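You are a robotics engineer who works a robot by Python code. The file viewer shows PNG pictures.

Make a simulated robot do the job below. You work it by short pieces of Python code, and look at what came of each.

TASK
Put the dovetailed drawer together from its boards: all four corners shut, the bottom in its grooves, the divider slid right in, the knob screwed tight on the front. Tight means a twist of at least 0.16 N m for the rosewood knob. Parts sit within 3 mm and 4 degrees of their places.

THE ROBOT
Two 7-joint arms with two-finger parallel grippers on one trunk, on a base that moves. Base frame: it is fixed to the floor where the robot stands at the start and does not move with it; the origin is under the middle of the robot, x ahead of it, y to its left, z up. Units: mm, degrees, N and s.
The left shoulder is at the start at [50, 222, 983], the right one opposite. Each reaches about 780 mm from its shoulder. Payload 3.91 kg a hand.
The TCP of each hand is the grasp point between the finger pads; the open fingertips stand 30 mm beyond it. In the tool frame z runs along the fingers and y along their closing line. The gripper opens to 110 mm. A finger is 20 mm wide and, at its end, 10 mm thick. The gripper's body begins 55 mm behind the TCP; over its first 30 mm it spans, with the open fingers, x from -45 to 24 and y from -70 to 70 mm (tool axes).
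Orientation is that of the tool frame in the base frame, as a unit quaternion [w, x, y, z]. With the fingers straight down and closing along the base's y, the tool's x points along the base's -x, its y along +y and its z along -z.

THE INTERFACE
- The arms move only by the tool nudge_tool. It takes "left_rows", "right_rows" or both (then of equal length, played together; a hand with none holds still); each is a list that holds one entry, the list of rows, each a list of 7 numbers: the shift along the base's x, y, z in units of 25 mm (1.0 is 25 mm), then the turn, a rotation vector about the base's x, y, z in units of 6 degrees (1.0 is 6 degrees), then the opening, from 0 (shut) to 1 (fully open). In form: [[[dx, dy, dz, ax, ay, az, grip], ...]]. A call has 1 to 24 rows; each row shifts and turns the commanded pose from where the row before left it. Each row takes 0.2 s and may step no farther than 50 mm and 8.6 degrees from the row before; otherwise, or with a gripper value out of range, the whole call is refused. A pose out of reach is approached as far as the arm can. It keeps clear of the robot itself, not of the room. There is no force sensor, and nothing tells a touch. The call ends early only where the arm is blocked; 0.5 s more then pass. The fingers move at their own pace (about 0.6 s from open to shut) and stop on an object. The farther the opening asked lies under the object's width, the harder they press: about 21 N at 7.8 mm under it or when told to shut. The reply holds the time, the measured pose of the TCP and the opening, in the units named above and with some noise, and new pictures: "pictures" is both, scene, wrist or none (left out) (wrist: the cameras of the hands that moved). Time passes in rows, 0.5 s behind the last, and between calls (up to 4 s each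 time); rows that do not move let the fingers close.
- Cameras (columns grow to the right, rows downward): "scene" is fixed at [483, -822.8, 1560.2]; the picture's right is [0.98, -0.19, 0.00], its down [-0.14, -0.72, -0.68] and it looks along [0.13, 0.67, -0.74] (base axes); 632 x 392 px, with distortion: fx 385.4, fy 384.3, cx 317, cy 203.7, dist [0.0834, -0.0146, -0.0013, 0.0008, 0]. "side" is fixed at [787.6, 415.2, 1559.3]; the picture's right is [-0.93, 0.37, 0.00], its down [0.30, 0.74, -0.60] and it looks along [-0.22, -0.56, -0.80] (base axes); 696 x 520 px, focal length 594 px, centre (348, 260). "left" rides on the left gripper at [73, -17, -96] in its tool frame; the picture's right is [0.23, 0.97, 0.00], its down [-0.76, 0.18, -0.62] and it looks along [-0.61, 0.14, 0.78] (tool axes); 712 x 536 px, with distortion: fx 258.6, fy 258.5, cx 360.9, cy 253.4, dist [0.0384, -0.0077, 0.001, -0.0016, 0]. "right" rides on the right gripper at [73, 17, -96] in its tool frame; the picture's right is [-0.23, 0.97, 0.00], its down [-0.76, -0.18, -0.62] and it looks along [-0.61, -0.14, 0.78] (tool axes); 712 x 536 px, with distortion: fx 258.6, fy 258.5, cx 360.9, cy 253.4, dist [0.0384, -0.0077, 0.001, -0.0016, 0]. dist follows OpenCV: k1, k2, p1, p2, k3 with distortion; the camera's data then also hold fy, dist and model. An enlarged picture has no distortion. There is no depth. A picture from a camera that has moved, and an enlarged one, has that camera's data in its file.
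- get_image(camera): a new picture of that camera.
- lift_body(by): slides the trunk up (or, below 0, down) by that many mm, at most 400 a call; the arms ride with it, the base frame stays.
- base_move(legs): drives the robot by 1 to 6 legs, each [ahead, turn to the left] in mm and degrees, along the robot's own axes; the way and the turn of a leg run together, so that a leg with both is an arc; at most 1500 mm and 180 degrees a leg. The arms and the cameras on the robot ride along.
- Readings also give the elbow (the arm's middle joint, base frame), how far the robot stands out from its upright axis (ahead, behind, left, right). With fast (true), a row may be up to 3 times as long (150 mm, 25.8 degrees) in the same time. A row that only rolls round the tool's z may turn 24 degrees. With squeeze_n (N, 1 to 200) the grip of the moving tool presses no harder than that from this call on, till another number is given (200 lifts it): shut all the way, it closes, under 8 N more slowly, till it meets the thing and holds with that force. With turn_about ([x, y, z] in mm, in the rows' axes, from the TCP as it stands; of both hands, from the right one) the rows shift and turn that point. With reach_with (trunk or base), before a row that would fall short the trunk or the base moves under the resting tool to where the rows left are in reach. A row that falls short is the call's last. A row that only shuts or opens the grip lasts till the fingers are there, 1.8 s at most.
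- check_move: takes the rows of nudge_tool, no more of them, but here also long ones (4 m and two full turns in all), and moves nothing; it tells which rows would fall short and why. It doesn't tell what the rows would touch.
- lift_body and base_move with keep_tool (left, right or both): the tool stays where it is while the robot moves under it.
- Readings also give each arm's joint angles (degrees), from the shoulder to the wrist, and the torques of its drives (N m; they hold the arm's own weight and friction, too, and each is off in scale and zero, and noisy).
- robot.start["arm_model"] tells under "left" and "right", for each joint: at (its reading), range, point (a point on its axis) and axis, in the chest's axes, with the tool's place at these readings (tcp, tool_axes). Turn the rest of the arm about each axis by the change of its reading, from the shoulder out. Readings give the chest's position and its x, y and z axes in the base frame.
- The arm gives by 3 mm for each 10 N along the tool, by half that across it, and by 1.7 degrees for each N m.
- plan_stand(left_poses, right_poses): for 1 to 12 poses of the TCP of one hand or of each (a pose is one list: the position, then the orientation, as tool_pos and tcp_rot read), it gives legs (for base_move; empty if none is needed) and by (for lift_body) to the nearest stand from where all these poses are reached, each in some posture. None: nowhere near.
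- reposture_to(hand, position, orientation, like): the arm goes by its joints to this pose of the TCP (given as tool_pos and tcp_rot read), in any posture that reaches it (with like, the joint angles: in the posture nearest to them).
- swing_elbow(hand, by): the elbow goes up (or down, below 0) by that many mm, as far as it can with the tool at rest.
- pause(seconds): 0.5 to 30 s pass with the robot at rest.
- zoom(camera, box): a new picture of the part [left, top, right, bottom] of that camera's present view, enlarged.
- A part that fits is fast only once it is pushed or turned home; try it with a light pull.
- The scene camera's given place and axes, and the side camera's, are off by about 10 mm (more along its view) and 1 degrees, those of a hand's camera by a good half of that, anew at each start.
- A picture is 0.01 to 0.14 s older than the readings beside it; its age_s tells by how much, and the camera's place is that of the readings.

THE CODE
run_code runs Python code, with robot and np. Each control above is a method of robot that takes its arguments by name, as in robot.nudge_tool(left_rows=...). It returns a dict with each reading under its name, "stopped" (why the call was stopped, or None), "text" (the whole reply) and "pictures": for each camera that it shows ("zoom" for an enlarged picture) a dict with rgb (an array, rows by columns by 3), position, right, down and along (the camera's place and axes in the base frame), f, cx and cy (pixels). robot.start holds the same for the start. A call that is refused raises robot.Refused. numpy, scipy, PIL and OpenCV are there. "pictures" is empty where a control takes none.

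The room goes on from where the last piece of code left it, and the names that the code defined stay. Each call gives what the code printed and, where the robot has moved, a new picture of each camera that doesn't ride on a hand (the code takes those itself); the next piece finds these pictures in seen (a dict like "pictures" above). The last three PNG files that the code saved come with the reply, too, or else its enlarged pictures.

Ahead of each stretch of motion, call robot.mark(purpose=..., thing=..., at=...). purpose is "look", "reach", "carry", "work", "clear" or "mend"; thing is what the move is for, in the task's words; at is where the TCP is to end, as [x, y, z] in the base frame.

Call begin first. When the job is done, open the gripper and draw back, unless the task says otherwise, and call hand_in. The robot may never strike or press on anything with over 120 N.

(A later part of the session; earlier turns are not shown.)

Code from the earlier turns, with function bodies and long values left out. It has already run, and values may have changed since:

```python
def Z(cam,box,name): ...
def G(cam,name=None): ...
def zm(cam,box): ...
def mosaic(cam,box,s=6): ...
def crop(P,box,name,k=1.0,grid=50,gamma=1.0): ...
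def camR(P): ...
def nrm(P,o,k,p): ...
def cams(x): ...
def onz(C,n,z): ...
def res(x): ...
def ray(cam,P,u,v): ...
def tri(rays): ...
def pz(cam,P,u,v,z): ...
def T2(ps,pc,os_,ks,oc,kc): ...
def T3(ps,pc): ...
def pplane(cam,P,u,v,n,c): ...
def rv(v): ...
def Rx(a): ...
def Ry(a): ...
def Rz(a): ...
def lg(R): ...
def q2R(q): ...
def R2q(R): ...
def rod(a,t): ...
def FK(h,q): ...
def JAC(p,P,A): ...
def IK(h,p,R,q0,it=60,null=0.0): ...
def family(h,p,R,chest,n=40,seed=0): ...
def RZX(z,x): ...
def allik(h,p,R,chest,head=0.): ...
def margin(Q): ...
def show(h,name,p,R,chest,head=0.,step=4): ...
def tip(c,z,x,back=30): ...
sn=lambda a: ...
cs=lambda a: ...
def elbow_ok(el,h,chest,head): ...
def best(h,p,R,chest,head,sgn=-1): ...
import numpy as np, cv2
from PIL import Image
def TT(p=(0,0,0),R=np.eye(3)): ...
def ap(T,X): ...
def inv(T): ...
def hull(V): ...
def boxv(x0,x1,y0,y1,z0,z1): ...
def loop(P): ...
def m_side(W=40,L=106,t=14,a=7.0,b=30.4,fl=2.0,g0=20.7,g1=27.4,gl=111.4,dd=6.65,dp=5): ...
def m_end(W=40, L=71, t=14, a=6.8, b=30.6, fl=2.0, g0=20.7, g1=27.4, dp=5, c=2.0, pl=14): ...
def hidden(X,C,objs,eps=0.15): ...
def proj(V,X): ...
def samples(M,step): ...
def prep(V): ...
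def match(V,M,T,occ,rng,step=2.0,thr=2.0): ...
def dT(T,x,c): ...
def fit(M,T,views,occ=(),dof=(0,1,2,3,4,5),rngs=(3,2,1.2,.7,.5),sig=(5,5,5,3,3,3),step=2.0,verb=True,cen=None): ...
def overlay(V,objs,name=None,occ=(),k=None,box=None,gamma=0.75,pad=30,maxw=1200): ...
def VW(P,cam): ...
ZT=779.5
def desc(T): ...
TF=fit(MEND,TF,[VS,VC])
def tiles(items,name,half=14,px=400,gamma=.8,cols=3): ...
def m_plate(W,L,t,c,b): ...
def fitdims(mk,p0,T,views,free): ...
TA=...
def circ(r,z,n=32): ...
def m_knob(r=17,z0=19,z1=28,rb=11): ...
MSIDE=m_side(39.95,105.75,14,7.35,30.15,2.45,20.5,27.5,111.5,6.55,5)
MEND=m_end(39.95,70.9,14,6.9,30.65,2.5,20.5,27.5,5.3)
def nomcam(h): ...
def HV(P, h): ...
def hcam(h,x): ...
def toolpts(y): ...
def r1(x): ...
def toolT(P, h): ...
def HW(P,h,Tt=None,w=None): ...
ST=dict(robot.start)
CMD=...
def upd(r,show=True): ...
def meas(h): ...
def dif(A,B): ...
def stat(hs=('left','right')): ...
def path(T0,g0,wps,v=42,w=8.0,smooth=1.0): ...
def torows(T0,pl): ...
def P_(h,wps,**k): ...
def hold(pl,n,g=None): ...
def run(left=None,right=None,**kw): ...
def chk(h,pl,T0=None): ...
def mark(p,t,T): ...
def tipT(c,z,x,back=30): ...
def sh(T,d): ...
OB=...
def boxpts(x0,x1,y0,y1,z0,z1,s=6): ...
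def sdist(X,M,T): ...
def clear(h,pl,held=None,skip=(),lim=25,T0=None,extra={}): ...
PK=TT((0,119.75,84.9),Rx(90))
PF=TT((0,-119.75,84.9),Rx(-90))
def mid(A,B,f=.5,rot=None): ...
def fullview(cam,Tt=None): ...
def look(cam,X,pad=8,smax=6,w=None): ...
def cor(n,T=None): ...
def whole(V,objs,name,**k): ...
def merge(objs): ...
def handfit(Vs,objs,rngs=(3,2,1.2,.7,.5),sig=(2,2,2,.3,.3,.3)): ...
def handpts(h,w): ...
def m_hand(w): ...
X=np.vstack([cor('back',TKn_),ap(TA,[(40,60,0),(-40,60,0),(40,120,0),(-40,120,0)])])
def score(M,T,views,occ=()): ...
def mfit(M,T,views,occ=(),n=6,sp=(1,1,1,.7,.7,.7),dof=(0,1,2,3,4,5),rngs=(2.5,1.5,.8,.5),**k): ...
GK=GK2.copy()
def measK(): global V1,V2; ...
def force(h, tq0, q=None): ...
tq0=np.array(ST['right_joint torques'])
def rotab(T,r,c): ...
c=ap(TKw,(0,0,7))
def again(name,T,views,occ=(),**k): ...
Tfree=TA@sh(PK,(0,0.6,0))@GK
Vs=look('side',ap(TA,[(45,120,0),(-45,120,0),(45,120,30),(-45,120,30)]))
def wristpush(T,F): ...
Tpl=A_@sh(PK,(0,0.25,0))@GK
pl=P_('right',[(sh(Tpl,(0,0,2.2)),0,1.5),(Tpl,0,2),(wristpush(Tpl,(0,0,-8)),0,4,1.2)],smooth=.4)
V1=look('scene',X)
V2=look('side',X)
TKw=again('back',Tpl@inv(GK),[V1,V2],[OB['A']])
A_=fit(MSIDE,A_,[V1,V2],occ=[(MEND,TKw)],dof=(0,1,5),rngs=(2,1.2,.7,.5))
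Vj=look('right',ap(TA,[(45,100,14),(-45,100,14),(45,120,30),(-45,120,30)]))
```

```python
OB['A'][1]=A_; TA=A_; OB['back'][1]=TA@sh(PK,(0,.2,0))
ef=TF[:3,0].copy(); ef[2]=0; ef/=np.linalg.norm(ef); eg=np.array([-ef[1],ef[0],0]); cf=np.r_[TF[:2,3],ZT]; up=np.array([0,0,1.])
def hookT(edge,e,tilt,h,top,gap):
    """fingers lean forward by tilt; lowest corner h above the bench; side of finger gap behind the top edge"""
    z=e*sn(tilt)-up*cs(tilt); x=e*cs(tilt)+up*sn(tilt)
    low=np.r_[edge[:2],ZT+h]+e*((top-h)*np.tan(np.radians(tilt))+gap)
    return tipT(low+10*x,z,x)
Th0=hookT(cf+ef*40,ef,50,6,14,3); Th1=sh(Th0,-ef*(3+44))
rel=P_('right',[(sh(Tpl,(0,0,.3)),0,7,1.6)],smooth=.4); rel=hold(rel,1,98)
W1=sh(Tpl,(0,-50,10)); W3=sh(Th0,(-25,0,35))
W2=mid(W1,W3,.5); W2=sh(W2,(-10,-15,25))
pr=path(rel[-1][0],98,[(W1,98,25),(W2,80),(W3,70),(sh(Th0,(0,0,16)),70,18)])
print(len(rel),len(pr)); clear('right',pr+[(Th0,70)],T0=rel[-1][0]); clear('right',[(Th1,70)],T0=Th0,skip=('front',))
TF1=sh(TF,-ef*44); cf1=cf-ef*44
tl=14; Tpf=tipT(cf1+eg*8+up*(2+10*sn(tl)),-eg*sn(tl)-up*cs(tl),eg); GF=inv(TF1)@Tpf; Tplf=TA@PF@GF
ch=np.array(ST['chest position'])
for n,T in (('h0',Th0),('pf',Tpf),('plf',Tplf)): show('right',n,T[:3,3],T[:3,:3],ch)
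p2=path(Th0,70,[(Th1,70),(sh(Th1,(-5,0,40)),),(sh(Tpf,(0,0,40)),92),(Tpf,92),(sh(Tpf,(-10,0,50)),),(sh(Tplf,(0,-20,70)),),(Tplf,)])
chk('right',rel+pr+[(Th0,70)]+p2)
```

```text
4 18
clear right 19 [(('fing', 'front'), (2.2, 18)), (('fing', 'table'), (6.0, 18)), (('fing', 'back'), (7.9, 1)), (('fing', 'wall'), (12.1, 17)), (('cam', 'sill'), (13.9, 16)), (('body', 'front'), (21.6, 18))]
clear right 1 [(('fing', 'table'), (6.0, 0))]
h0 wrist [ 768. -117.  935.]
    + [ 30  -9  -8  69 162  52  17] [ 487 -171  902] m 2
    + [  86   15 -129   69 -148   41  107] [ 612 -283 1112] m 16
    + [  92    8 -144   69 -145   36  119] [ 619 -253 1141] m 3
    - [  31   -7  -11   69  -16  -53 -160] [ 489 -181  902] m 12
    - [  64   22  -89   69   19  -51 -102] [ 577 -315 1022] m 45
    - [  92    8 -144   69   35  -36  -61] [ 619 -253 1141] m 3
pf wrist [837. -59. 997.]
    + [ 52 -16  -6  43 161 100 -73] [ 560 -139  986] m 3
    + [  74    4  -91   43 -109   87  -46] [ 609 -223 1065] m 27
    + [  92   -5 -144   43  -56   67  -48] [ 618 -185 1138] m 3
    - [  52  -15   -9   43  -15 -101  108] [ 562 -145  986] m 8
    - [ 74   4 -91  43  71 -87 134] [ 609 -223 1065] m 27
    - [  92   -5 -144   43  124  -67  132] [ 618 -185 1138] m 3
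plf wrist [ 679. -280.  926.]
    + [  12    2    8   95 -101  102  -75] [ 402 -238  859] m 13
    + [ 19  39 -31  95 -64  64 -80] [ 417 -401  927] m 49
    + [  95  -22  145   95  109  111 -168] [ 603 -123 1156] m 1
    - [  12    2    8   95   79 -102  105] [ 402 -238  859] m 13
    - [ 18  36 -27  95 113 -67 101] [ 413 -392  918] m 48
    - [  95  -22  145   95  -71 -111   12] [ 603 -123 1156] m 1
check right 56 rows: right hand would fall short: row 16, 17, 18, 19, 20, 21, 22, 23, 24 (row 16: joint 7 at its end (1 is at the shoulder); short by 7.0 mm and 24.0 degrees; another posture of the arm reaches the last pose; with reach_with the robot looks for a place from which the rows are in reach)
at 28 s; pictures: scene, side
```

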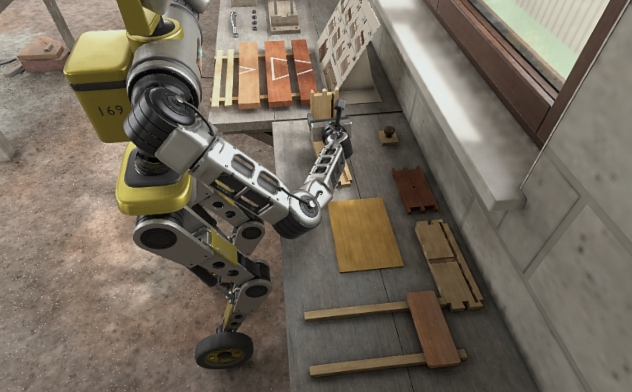

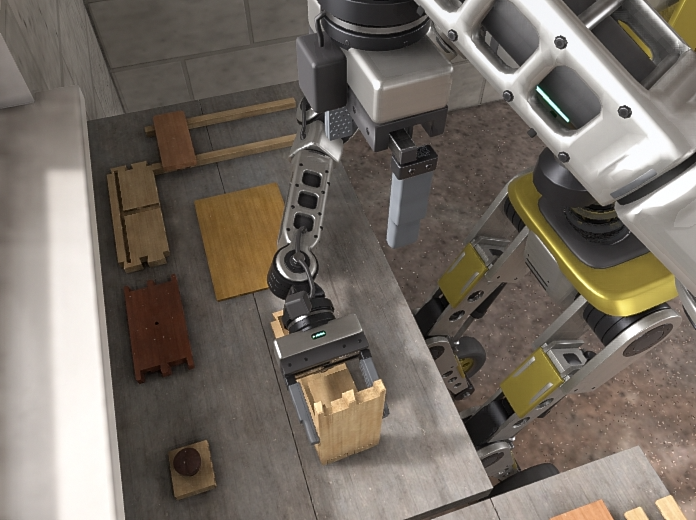

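```python
tl=17; Tpf=tipT(cf1+eg*8+up*(2+10*sn(tl)),-eg*sn(tl)-up*cs(tl),-eg); GF=inv(TF1)@Tpf; Tplf=TA@PF@GF
for n,T in (('pf',Tpf),('plf',Tplf)): show('right',n,T[:3,3],T[:3,:3],ch)
p2=path(Th0,70,[(Th1,70),(sh(Th1,(-5,0,40)),),(sh(Tpf,(0,0,40)),92),(Tpf,92),(sh(Tpf,(-10,0,50)),),(sh(Tplf,(0,-20,70)),),(Tplf,)])
chk('right',rel+pr+[(Th0,70)]+p2)
OB['front'][1]=TF1
clear('right',[(Tpf,92)],T0=sh(Tpf,(0,0,40))); clear('right',[(Tplf,80)],T0=sh(Tplf,(0,0,40)),skip=('front',)); OB['front'][1]=TF
```

```text
pf wrist [838. -48. 995.]
    + [ 54 -16  -9  39 162 100 109] [ 563 -139  992] m 2
    + [  74    1  -91   39 -111   88  134] [ 609 -210 1064] m 24
    + [  90   -7 -144   39  -58   70  132] [ 616 -175 1130] m 3
    - [  54  -16   -9   39  -18 -100  -71] [ 563 -139  992] m 7
    - [ 74   1 -91  39  69 -88 -46] [ 609 -210 1064] m 24
    - [  90   -7 -144   39  122  -70  -48] [ 616 -175 1130] m 3
plf wrist [ 679. -277.  937.]
    + [  12    1    9   97 -104  104  106] [ 405 -232  859] m 11
    + [ 18  36 -26  97 -72  68 105] [ 414 -390  916] m 47
    + [ 98 -22 146  97 107 107  12] [ 602 -123 1168] m 1
    - [  12    1    9   97   76 -104  -74] [ 405 -232  859] m 11
    - [ 18  36 -26  97 108 -68 -75] [ 414 -390  916] m 47
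    - [  98  -22  146   97  -73 -107 -168] [ 602 -123 1168] m 1
check right 54 rows: every row is in reach
clear right 1 [(('fing', 'table'), (2.0, 0)), (('wrist', 'sill'), (3.8, 0)), (('fing', 'front'), (6.0, 0)), (('fing', 'bottom'), (16.1, 0))]
clear right 1 []
at 28 s; pictures: scene, side
```

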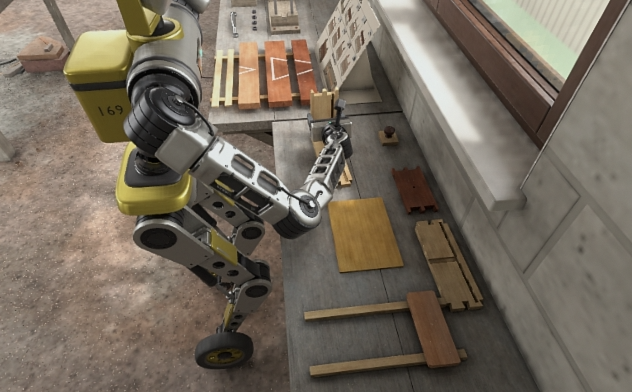

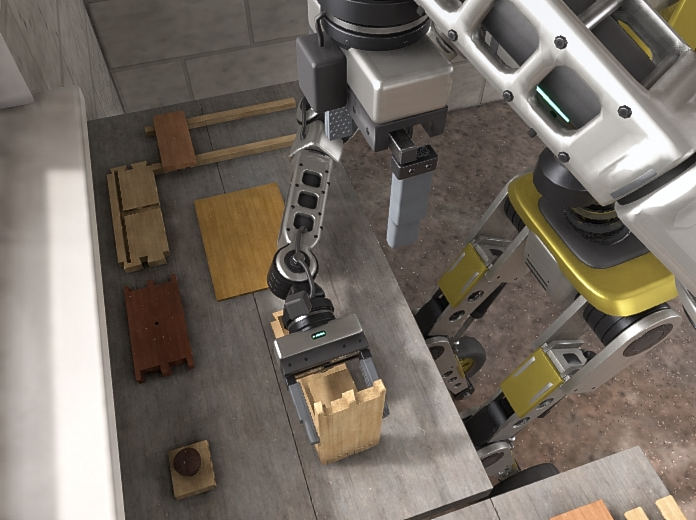

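```python
Th1=sh(Th0,-ef*(3+48))
mark('clear','back board',W1)
n0=3
run(right=rel+pr[:n0])
mark('reach','front board',Th0)
run(right=pr[n0:]); stat(['right'])
Tm_=meas('right')
Vf=look('right',ap(Tm_,[(100,-150,50),(100,150,50),(-30,0,50)]))
Tw=handfit([Vf],[OB['front'],OB['B'],OB['knob']])
print('world-cmd',dif(Tw,CMD['right']),'world-pic',dif(Tw,Vf['Tt']),'world-meas',dif(Tw,Tm_))
Vf2=HW(Vf['P'],'right',Tw,70); whole(Vf2,[OB['front'],OB['B'],(m_hand(ST['right_grip_width']),Tw)],'a.png',occ=Vf2['occ'])
V2=look('side',np.vstack([cor('back'),cor('A')])); V1=look('scene',np.vstack([cor('back'),cor('A')]))
TKw=again('back',OB['back'][1],[V1,V2],[OB['A']]); A_=fit(MSIDE,TA,[V1,V2],occ=[(MEND,TKw)],dof=(0,1,5),rngs=(2,1.2,.7,.5)); print('back rel. place',dif(inv(A_)@TKw,PK))
whole(V2,[(MEND,TKw),(MSIDE,A_)],'b.png',occ=V2['occ']);
```

```text
t 33.6 chest [272.6, -0.0, 1148.9] [272.8, -2.4, 0.1]
right [914.0, -120.5, 827.3] meas-cmd [ 0.21  4.31 -1.14  0.17 -0.21 -0.07] w 69.8 
   q [85.0, 16.6, -124.2, 70.7, 31.6, -44.1, -77.5] el [611.4, -290.4, 1113.3] 
   tq [16.5, 0.78, 4.47, -0.78, -0.56, -0.27, 0.18]
fit d [ 2.27  1.02 -1.98 -0.04 -0.38 -0.23] n [(261, 265)] med 0.097 sd [0.27 0.28 0.35 0.09 0.39 0.03]
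world-cmd [-0.82  3.77  0.36  0.19  0.19  0.02] world-pic [-2.25 -1.03  1.99  0.04  0.38  0.23] world-meas [-1.03 -0.53  1.5   0.02  0.4   0.1 ]
mfit [0.44, 0.44, 0.44, 0.44] d [ 0.88  0.41 -0.12  0.08 -0.06  0.3 ] 2nd [-0. -0. -0. -0.  0. -0.]
fit d [ 0.39  0.16  0.    0.    0.   -0.12] n [(423, 890), (658, 723)] med 0.131 sd [0.04 0.06 0.03]
back rel. place [ 0.23  0.45 -0.12  0.08 -0.06  0.42]
at 34 s; pictures: scene, side, a.png, b.png
```

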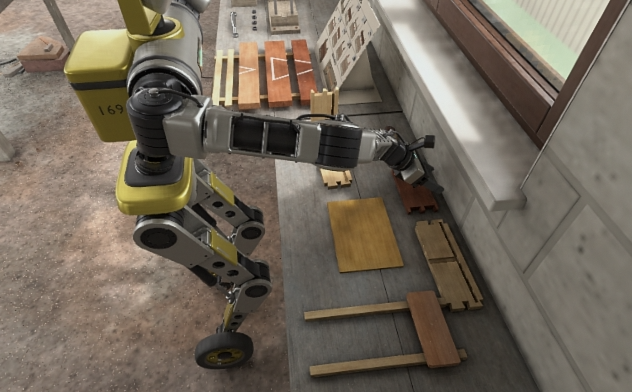

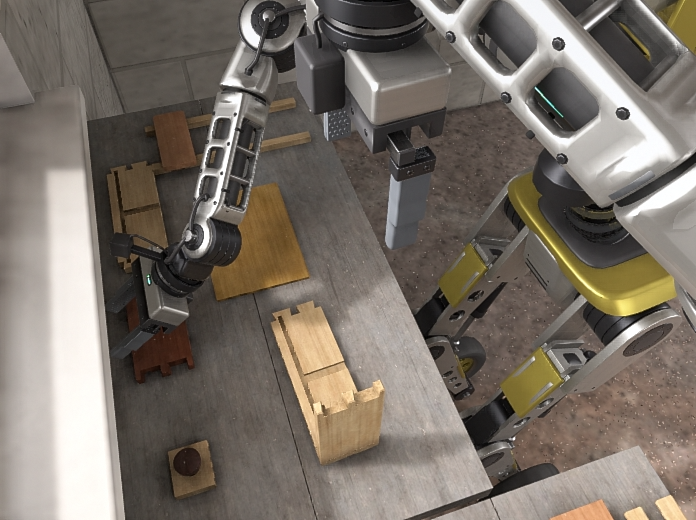

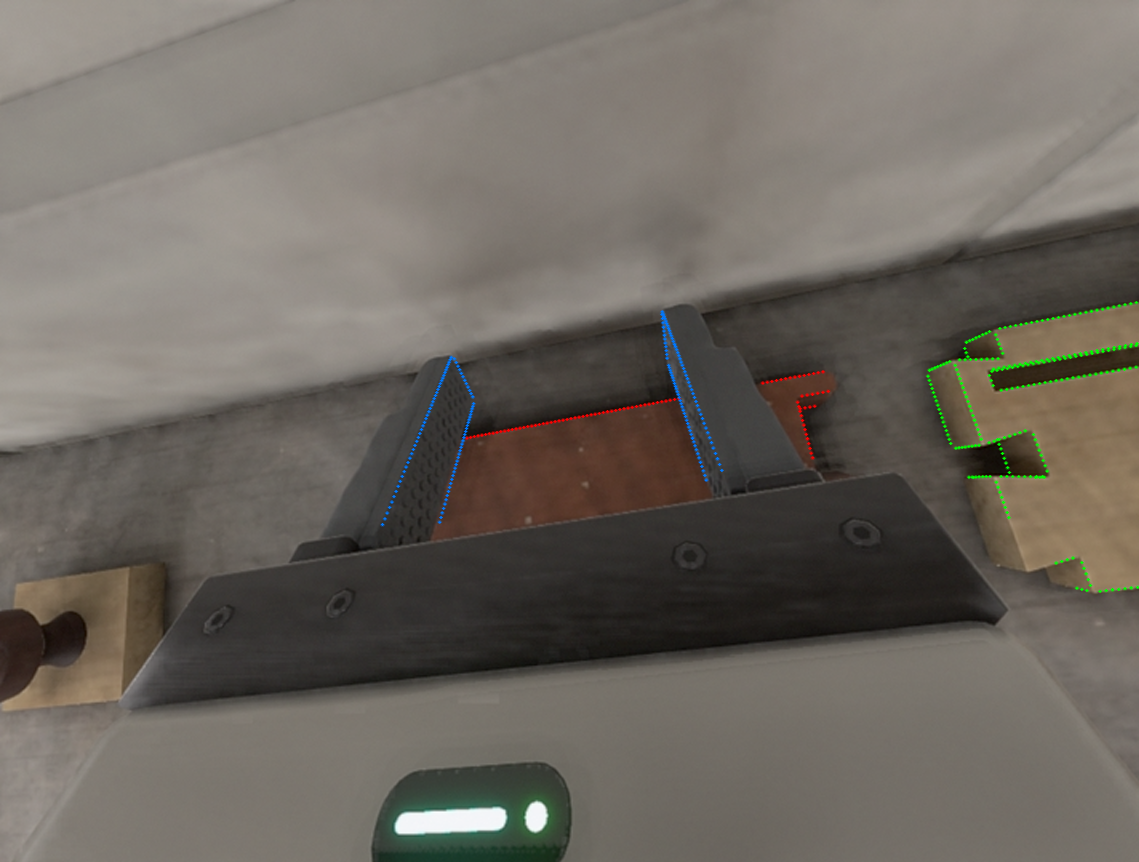

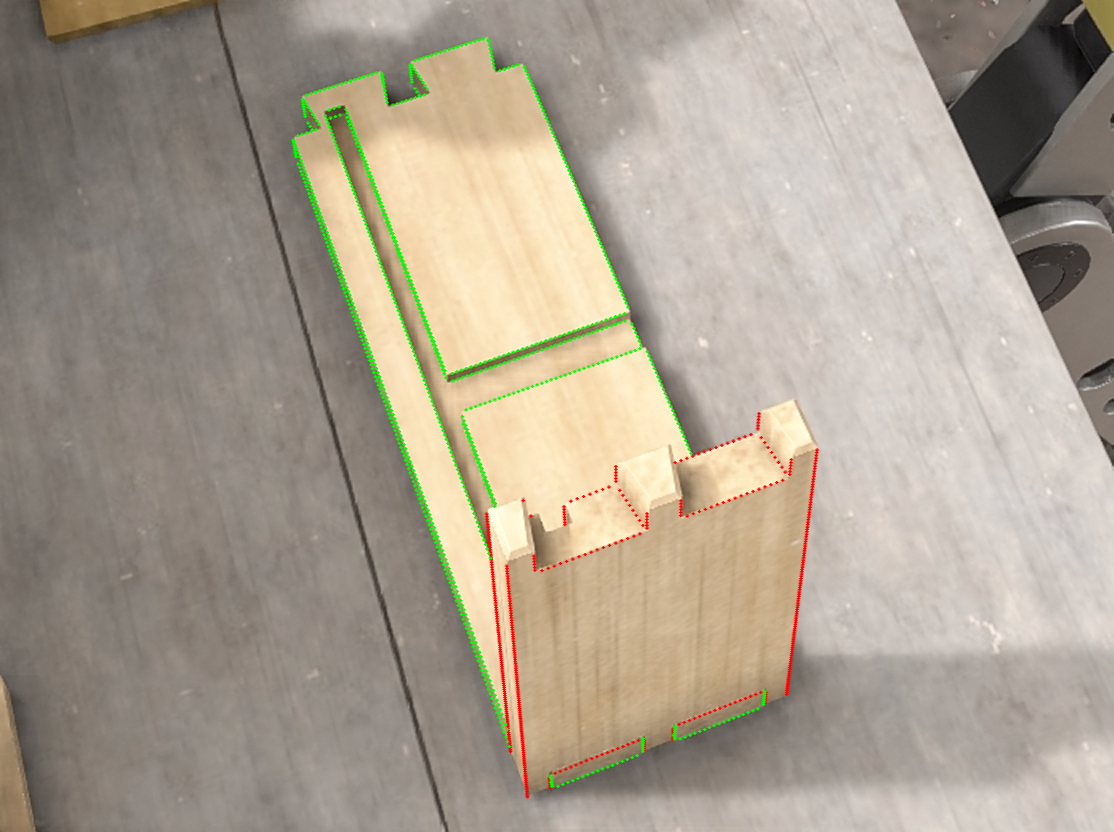

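```python
TA=A_; OB['A'][1]=TA; OB['back'][1]=TKw
CMD['right']=Tw.copy()
Th0=hookT(cf+ef*40,ef,50,5,14,3); Th1=sh(Th0,-ef*(3+48))
pa=P_('right',[(Th0,70,12),(Th1,70,18)],smooth=.5)
TF1=sh(TF,-ef*48); cf1=cf-ef*48
Tpf=tipT(cf1+eg*8+up*(2+10*sn(tl)),-eg*sn(tl)-up*cs(tl),-eg)
Wa=sh(Th1,(3,0,22)); Wb=sh(Tpf,(-4,0,34))
pb_=path(Th1,70,[(Wa,70,18),(sh(mid(Wa,Wb,.5),(-10,0,14)),80),(Wb,92),(sh(Tpf,(0,0,18)),92,18)],smooth=.8)
clear('right',pa,skip=('front',),lim=15); OB['front'][1]=TF1; clear('right',pb_+[(Tpf,92)],T0=Th1,lim=15); chk('right',pa+pb_)
mark('work','front board',Th1); run(right=pa)
V2=look('side',cor('front')); V1=look('scene',cor('front'))
TF1=mfit(MEND,TF1,[V1,V2],dof=(0,1,5),n=4,rngs=(4,2.5,1.5,.7)); OB['front'][1]=TF1; print(desc(TF1))
whole(V2,[OB['front'],OB['bottom']],'a.png',occ=V2['occ']); stat(['right'])
```

```text
clear right 6 [(('fing', 'table'), (5.0, 2)), (('fing', 'wall'), (11.7, 1))]
clear right 17 [(('fing', 'front'), (2.0, 0)), (('fing', 'table'), (2.0, 16)), (('wrist', 'sill'), (7.8, 15))]
check right 22 rows: every row is in reach
mfit [0.72, 0.72, 0.72, 0.72] d [ 1.72 -1.45  0.   -0.   -0.   -0.03] 2nd [-0.  0.  0.  0.  0.  0.]
[ 831.65 -121.85  793.53 -179.92    4.77   -0.18]
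t 35.2 chest [272.5, -0.0, 1148.9] [272.8, -2.4, 0.1]
right [866.3, -123.3, 812.9] meas-cmd [ 2.25 -1.11  1.46 -0.06 -0.93 -0.17] w 70.3 
   q [83.4, 21.6, -124.1, 83.6, 21.9, -52.3, -69.5] el [603.9, -317.2, 1104.3] 
   tq [13.43, 1.14, 3.61, 0.46, -0.1, -0.18, 0.1]
at 35 s; pictures: scene, side, a.png
```

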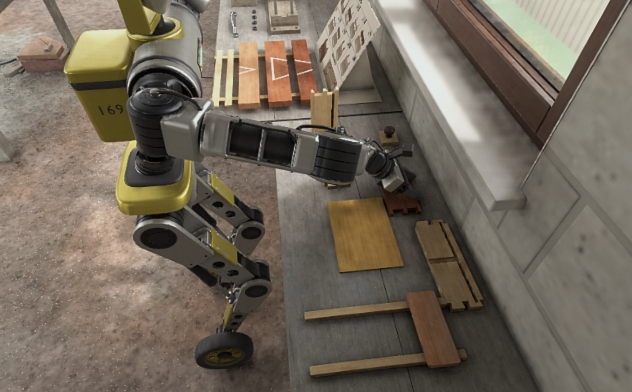

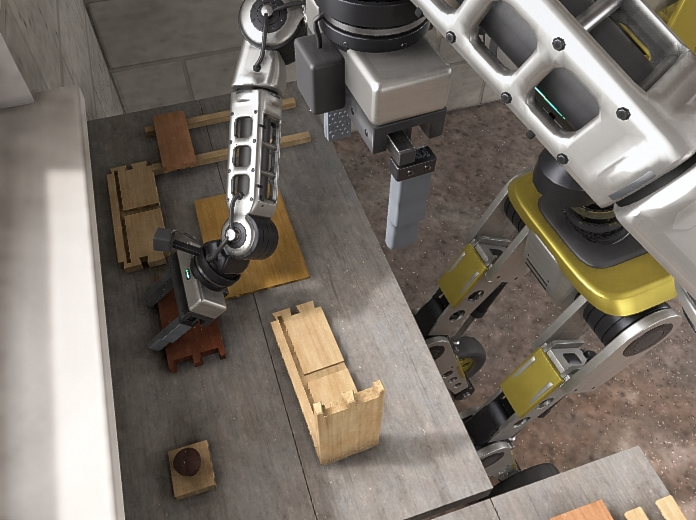

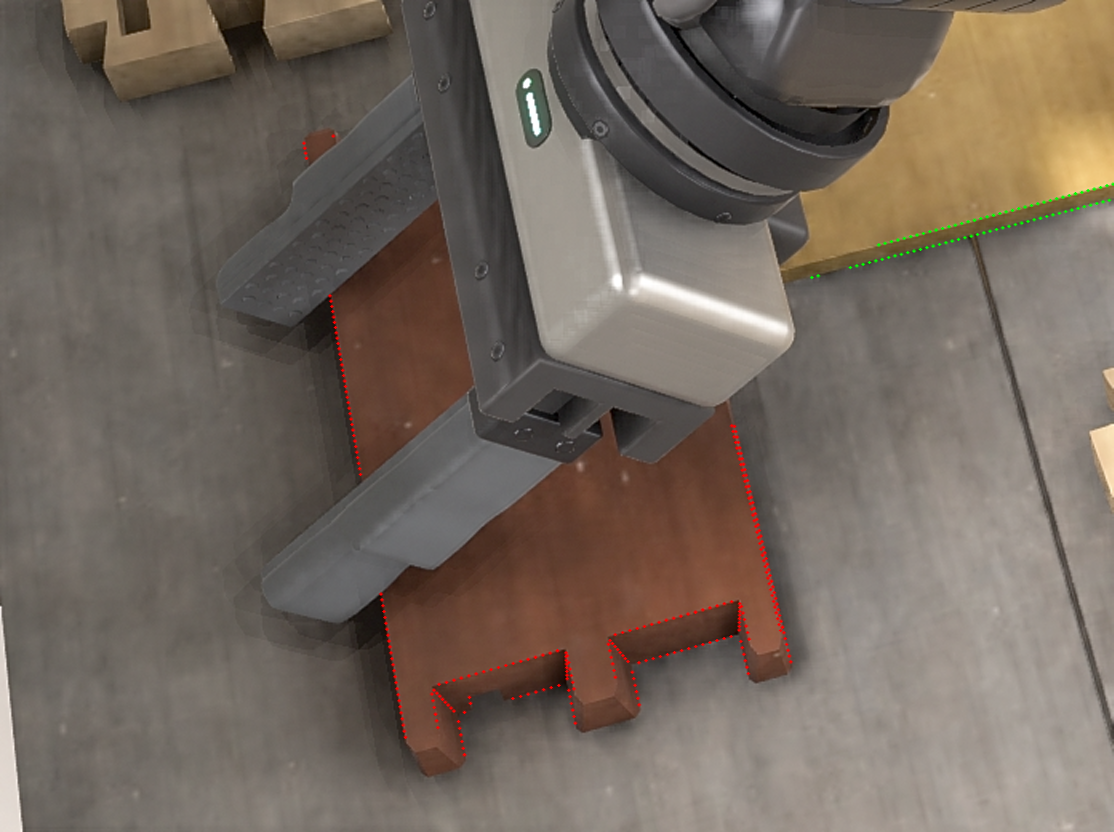

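```python
cf1=np.r_[TF1[:2,3],ZT]
Tpf=tipT(cf1+eg*8+up*(2+10*sn(tl)),-eg*sn(tl)-up*cs(tl),-eg)
Wb=sh(Tpf,(-6,0,34))
pb_=P_('right',[(Wa,70,18),(sh(mid(Wa,Wb,.5),(-12,0,14)),80),(Wb,92),(sh(Tpf,(-1,0,18)),92,18)],smooth=.8)
clear('right',pb_+[(Tpf,92)],lim=15); chk('right',pb_)
mark('reach','front board',Tpf); run(right=pb_); stat(['right'])
Tm_=meas('right')
Vf=look('right',ap(Tm_,[(100,-150,50),(100,150,50),(-30,0,50)]))
Tw=handfit([Vf],[OB['front'],OB['B'],OB['bottom']])
print('world-cmd',dif(Tw,CMD['right']),'world-pic',dif(Tw,Vf['Tt']),'world-meas',dif(Tw,Tm_))
Vf2=HW(Vf['P'],'right',Tw,92); whole(Vf2,[OB['front'],OB['B'],OB['bottom'],(m_hand(ST['right_grip_width']),Tw)],'a.png',occ=Vf2['occ'])
V2=look('side',ap(Tm_,[(0,-60,-190),(0,60,-190),(0,-60,30),(0,60,30)]),pad=40); whole(V2,[],'b.png');
```

```text
clear right 17 [(('fing', 'front'), (2.0, 0)), (('fing', 'table'), (2.0, 16)), (('wrist', 'sill'), (6.5, 16)), (('fing', 'bottom'), (14.7, 16))]
check right 16 rows: every row is in reach
t 38.9 chest [273.3, 0.3, 1149.1] [272.8, -2.4, 0.1]
right [832.2, -105.9, 831.1] meas-cmd [ 0.67 -0.8  -0.01 -0.66 -0.05 -0.18] w 91.8 
   q [77.4, 3.2, -96.5, 43.5, 74.0, -88.7, -43.6] el [611.6, -219.6, 1082.0] 
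   tq [16.91, 0.35, 3.34, 0.49, -0.24, -0.28, 0.17]
fit d [-1.    1.5  -3.09 -0.44 -1.23 -0.14] n [(344, 344)] med 0.072 sd [0.5  0.22 0.29 0.24 0.63 0.05]
world-cmd [ 1.76 -0.76  1.49 -0.25  1.26 -0.01] world-pic [ 1.07 -1.53  3.05  0.44  1.23  0.14] world-meas [1.08 0.04 1.51 0.41 1.31 0.16]
at 39 s; pictures: scene, side, a.png, b.png
```

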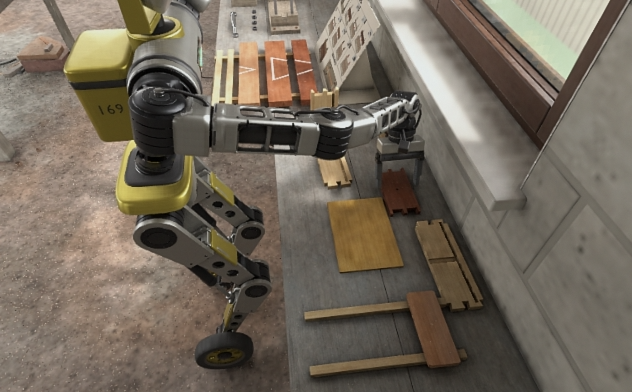

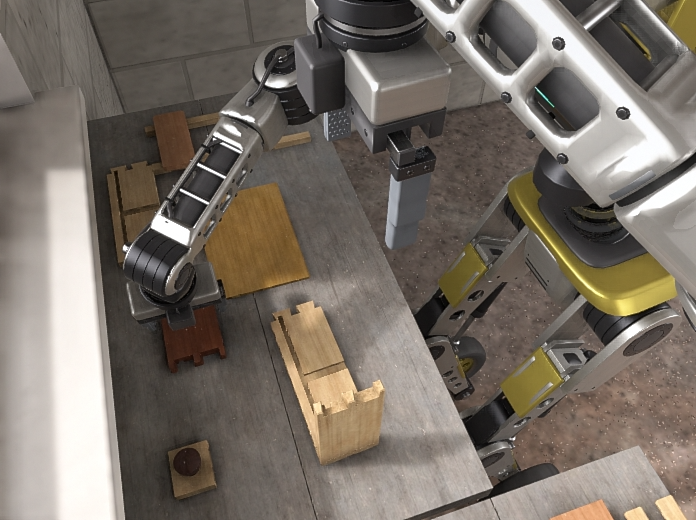

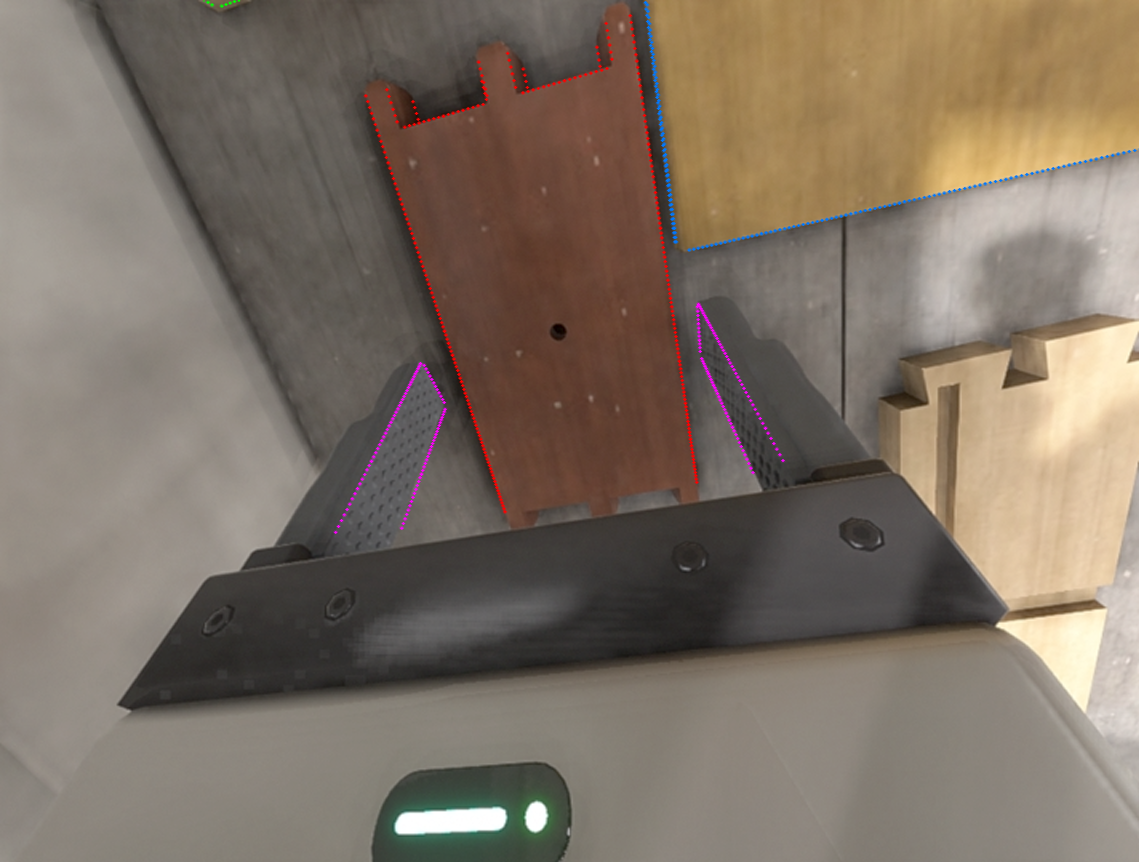

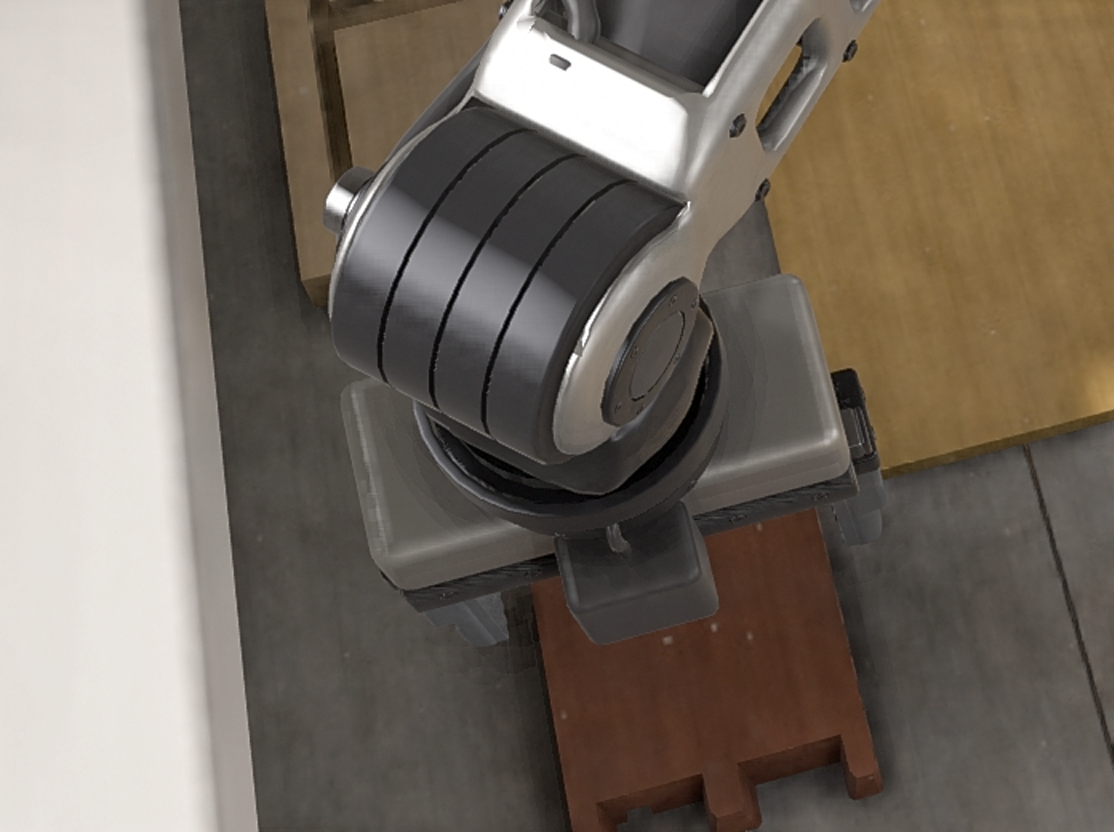

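```python
Tw=handfit([Vf],[OB['front'],OB['B'],OB['bottom'],OB['A']],sig=(2,2,2,.1,.1,.1))
print('world-cmd',dif(Tw,CMD['right']),'world-meas',dif(Tw,Tm_))
CMD['right']=Tw.copy()
pa=P_('right',[(Tpf,92,12)],smooth=.7)
run(right=hold(pa,1,0)); stat(['right'])
GF=inv(TF1)@Tpf
Tm_=meas('right')
Vf=look('right',ap(Tm_,[(100,-100,30),(100,100,30),(-30,0,50)]))
Tn=fit(MEND,Vf['Tt']@inv(GF),[Vf],sig=(2,2,2,.5,.5,.5)); GF1=inv(Tn)@Vf['Tt']; print('in hand',dif(GF1,GF))
whole(Vf,[(MEND,Tn),(m_hand(ST['right_grip_width']),Vf['Tt'])],'a.png',occ=Vf['occ']);
Tplf=TA@sh(PF,(0,-.3,0))@GF1
Tu=sh(CMD['right'],(-12,0,45))
pb_=P_('right',[(sh(CMD['right'],(-1,0,14)),0,12),(Tu,0,25),(sh(mid(Tu,Tplf,.5),(0,-25,50)),),(sh(Tplf,(0,-5,50)),),(sh(Tplf,(0,0,21)),None,16)])
clear('right',pb_,held=('front',inv(GF1),80)); chk('right',pb_)
```

```text
fit d [-0.17  1.2  -2.89 -0.14 -0.25 -0.12] n [(570, 572)] med 0.113 sd [0.15 0.14 0.19 0.13 0.13 0.04]
world-cmd [ 0.87 -0.44  1.33 -0.55  0.28 -0.04] world-meas [0.2  0.36 1.34 0.11 0.33 0.13]
t 40.7 chest [272.9, 0.3, 1149.1] [272.8, -2.5, 0.1]
right [832.5, -104.8, 810.7] meas-cmd [-0.03  0.3  -2.41 -0.18 -0.01  0.14] w 79.6 
   q [75.3, 1.9, -96.5, 40.6, 73.0, -86.4, -44.8] el [612.0, -211.9, 1073.8] 
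   tq [15.9, -0.39, 2.79, -0.23, -0.23, -0.12, 0.09]
fit d [ 0.37 -1.02 -0.08 -0.12  0.23 -0.29] n [(174, 175)] med 0.024 sd [0.07 0.14 0.27 0.23 0.68 0.09]
in hand [-0.62 -0.91 -0.11  0.14  0.23 -0.28]
clear right 18 [(('held', 'table'), (1.5, 0)), (('fing', 'table'), (3.7, 0)), (('held', 'bottom'), (6.1, 0)), (('wrist', 'sill'), (7.2, 1)), (('held', 'A'), (12.5, 17)), (('fing', 'bottom'), (14.7, 1))]
check right 18 rows: every row is in reach
at 41 s; pictures: scene, side, a.png
```

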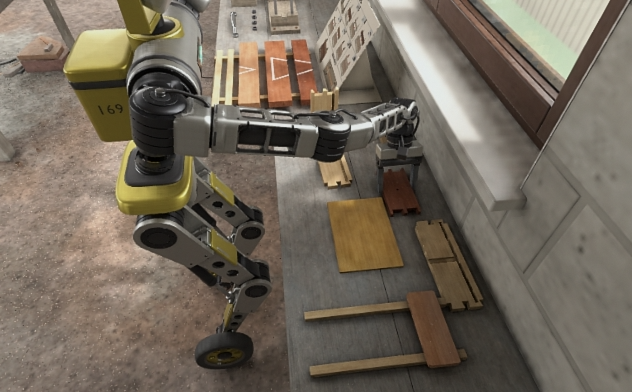

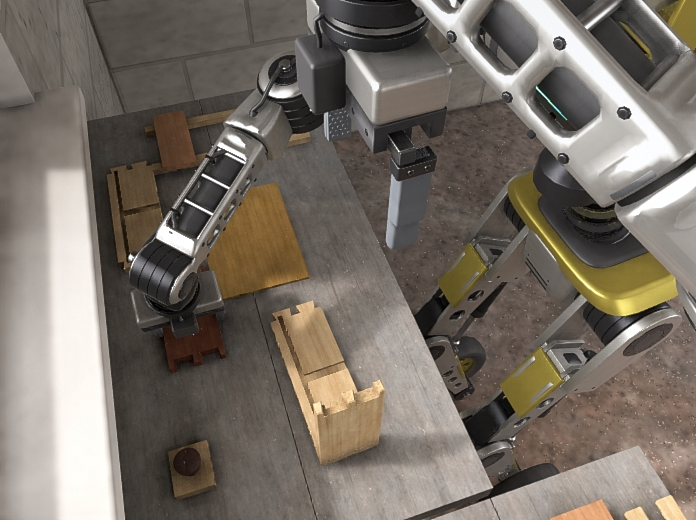

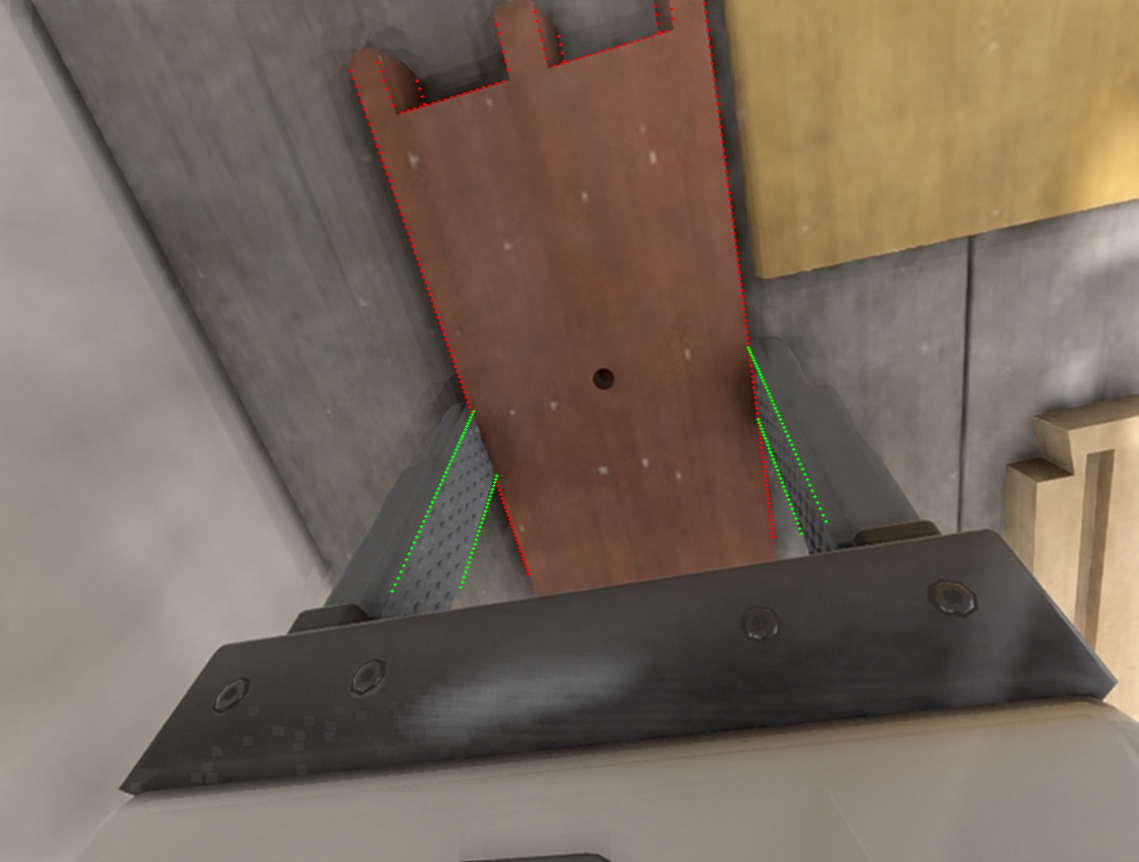

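```python
Vh=look('right',ap(Tn,[(0,0,0)])); 
HOLE=dict(E=np.array(circ(3,0,16)),S=[])
u=proj(Vh,ap(Tn,(0,0,0))); im=Vh['rgb'][int(u[1])-60:int(u[1])+60,int(u[0])-60:int(u[0])+60]; Image.fromarray((255*(im/255.)**.45).astype(np.uint8)).resize((720,720),Image.BICUBIC).save('h.png')
print('mm per px',np.linalg.norm(Vh['C']-Tn[:3,3])/Vh['f'])
GF=GF1.copy()
mark('carry','front board',Tplf); run(right=pb_); stat(['right'])
def measF(T0):
    global V1,V2,Vf
    X=np.vstack([cor('front',T0),ap(TA,[(40,-60,0),(-40,-60,0),(40,-120,0),(-40,-120,0)])])
    V1=look('scene',X); V2=look('side',X); Vf=look('right',ap(CMD['right'],[(100,-80,30),(100,80,30),(-20,0,40)]))
    T=mfit(MEND,T0,[V1,V2],occ=[OB['A']],n=5); A=fit(MSIDE,OB['A'][1],[V1,V2],occ=[(MEND,T),OB['back']],dof=(0,1,5),rngs=(2,1.2,.7,.5))
    print('fixed: front rel. place',dif(inv(A)@T,PF),'foot',ap(inv(A)@T,(0,85,7))-ap(PF,(0,85,7)))
    Th=fit(MEND,Vf['Tt']@inv(GF),[Vf],sig=(2,2,2,.5,.5,.5),verb=False); G_=inv(Th)@Vf['Tt']; print('in hand',dif(G_,GF))
    Vf=HW(Vf['P'],'right',T@G_,79.6); Ah=fit(MSIDE,A,[Vf],occ=[(MEND,T)],dof=(0,1,5),rngs=(2,1.2,.7,.5))
    whole(Vf,[(MEND,T),(MSIDE,A)],'a.png',occ=Vf['occ']); whole(V2,[(MEND,T),(MSIDE,A)],'c.png',occ=V2['occ'])
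    return T,A,G_
TFw,A_,G_=measF(CMD['right']@inv(GF))
```

```text
mm per px 0.08679572537250092
t 44.7 chest [272.2, 0.3, 1147.0] [272.8, -2.5, 0.1]
right [680.0, -96.5, 899.1] meas-cmd [ 0.89 -0.67 -3.99 -0.02 -0.05 -0.39] w 79.6 
   q [37.2, 52.8, -57.3, 100.0, 132.5, -48.7, -84.6] el [447.0, -448.5, 1000.6] 
   tq [11.25, 3.76, 5.64, 3.42, 0.85, 0.0, 0.17]
mfit [0.67, 0.63, 0.61, 0.61, 0.24] d [ 0.34 -2.04 -2.51  0.1   0.    0.23] 2nd [ 0.23  0.86  1.39 -0.12  0.02  0.31]
fit d [ 0.05 -0.05  0.    0.    0.   -0.04] n [(272, 272), (263, 292)] med 0.056 sd [0.03 0.12 0.03]
fixed: front rel. place [ 0.39 -2.29 18.49  0.1   0.    0.27] foot [ 0.35 -2.15 18.5 ]
in hand [ 0.    0.01 -0.6   0.03 -0.03  0.07]
fit d [-0.62  2.84  0.    0.    0.    0.8 ] n [(90, 98)] med 0.115 sd [0.88 0.59 0.52]
at 45 s; pictures: scene, side, h.png, a.png, c.png
```

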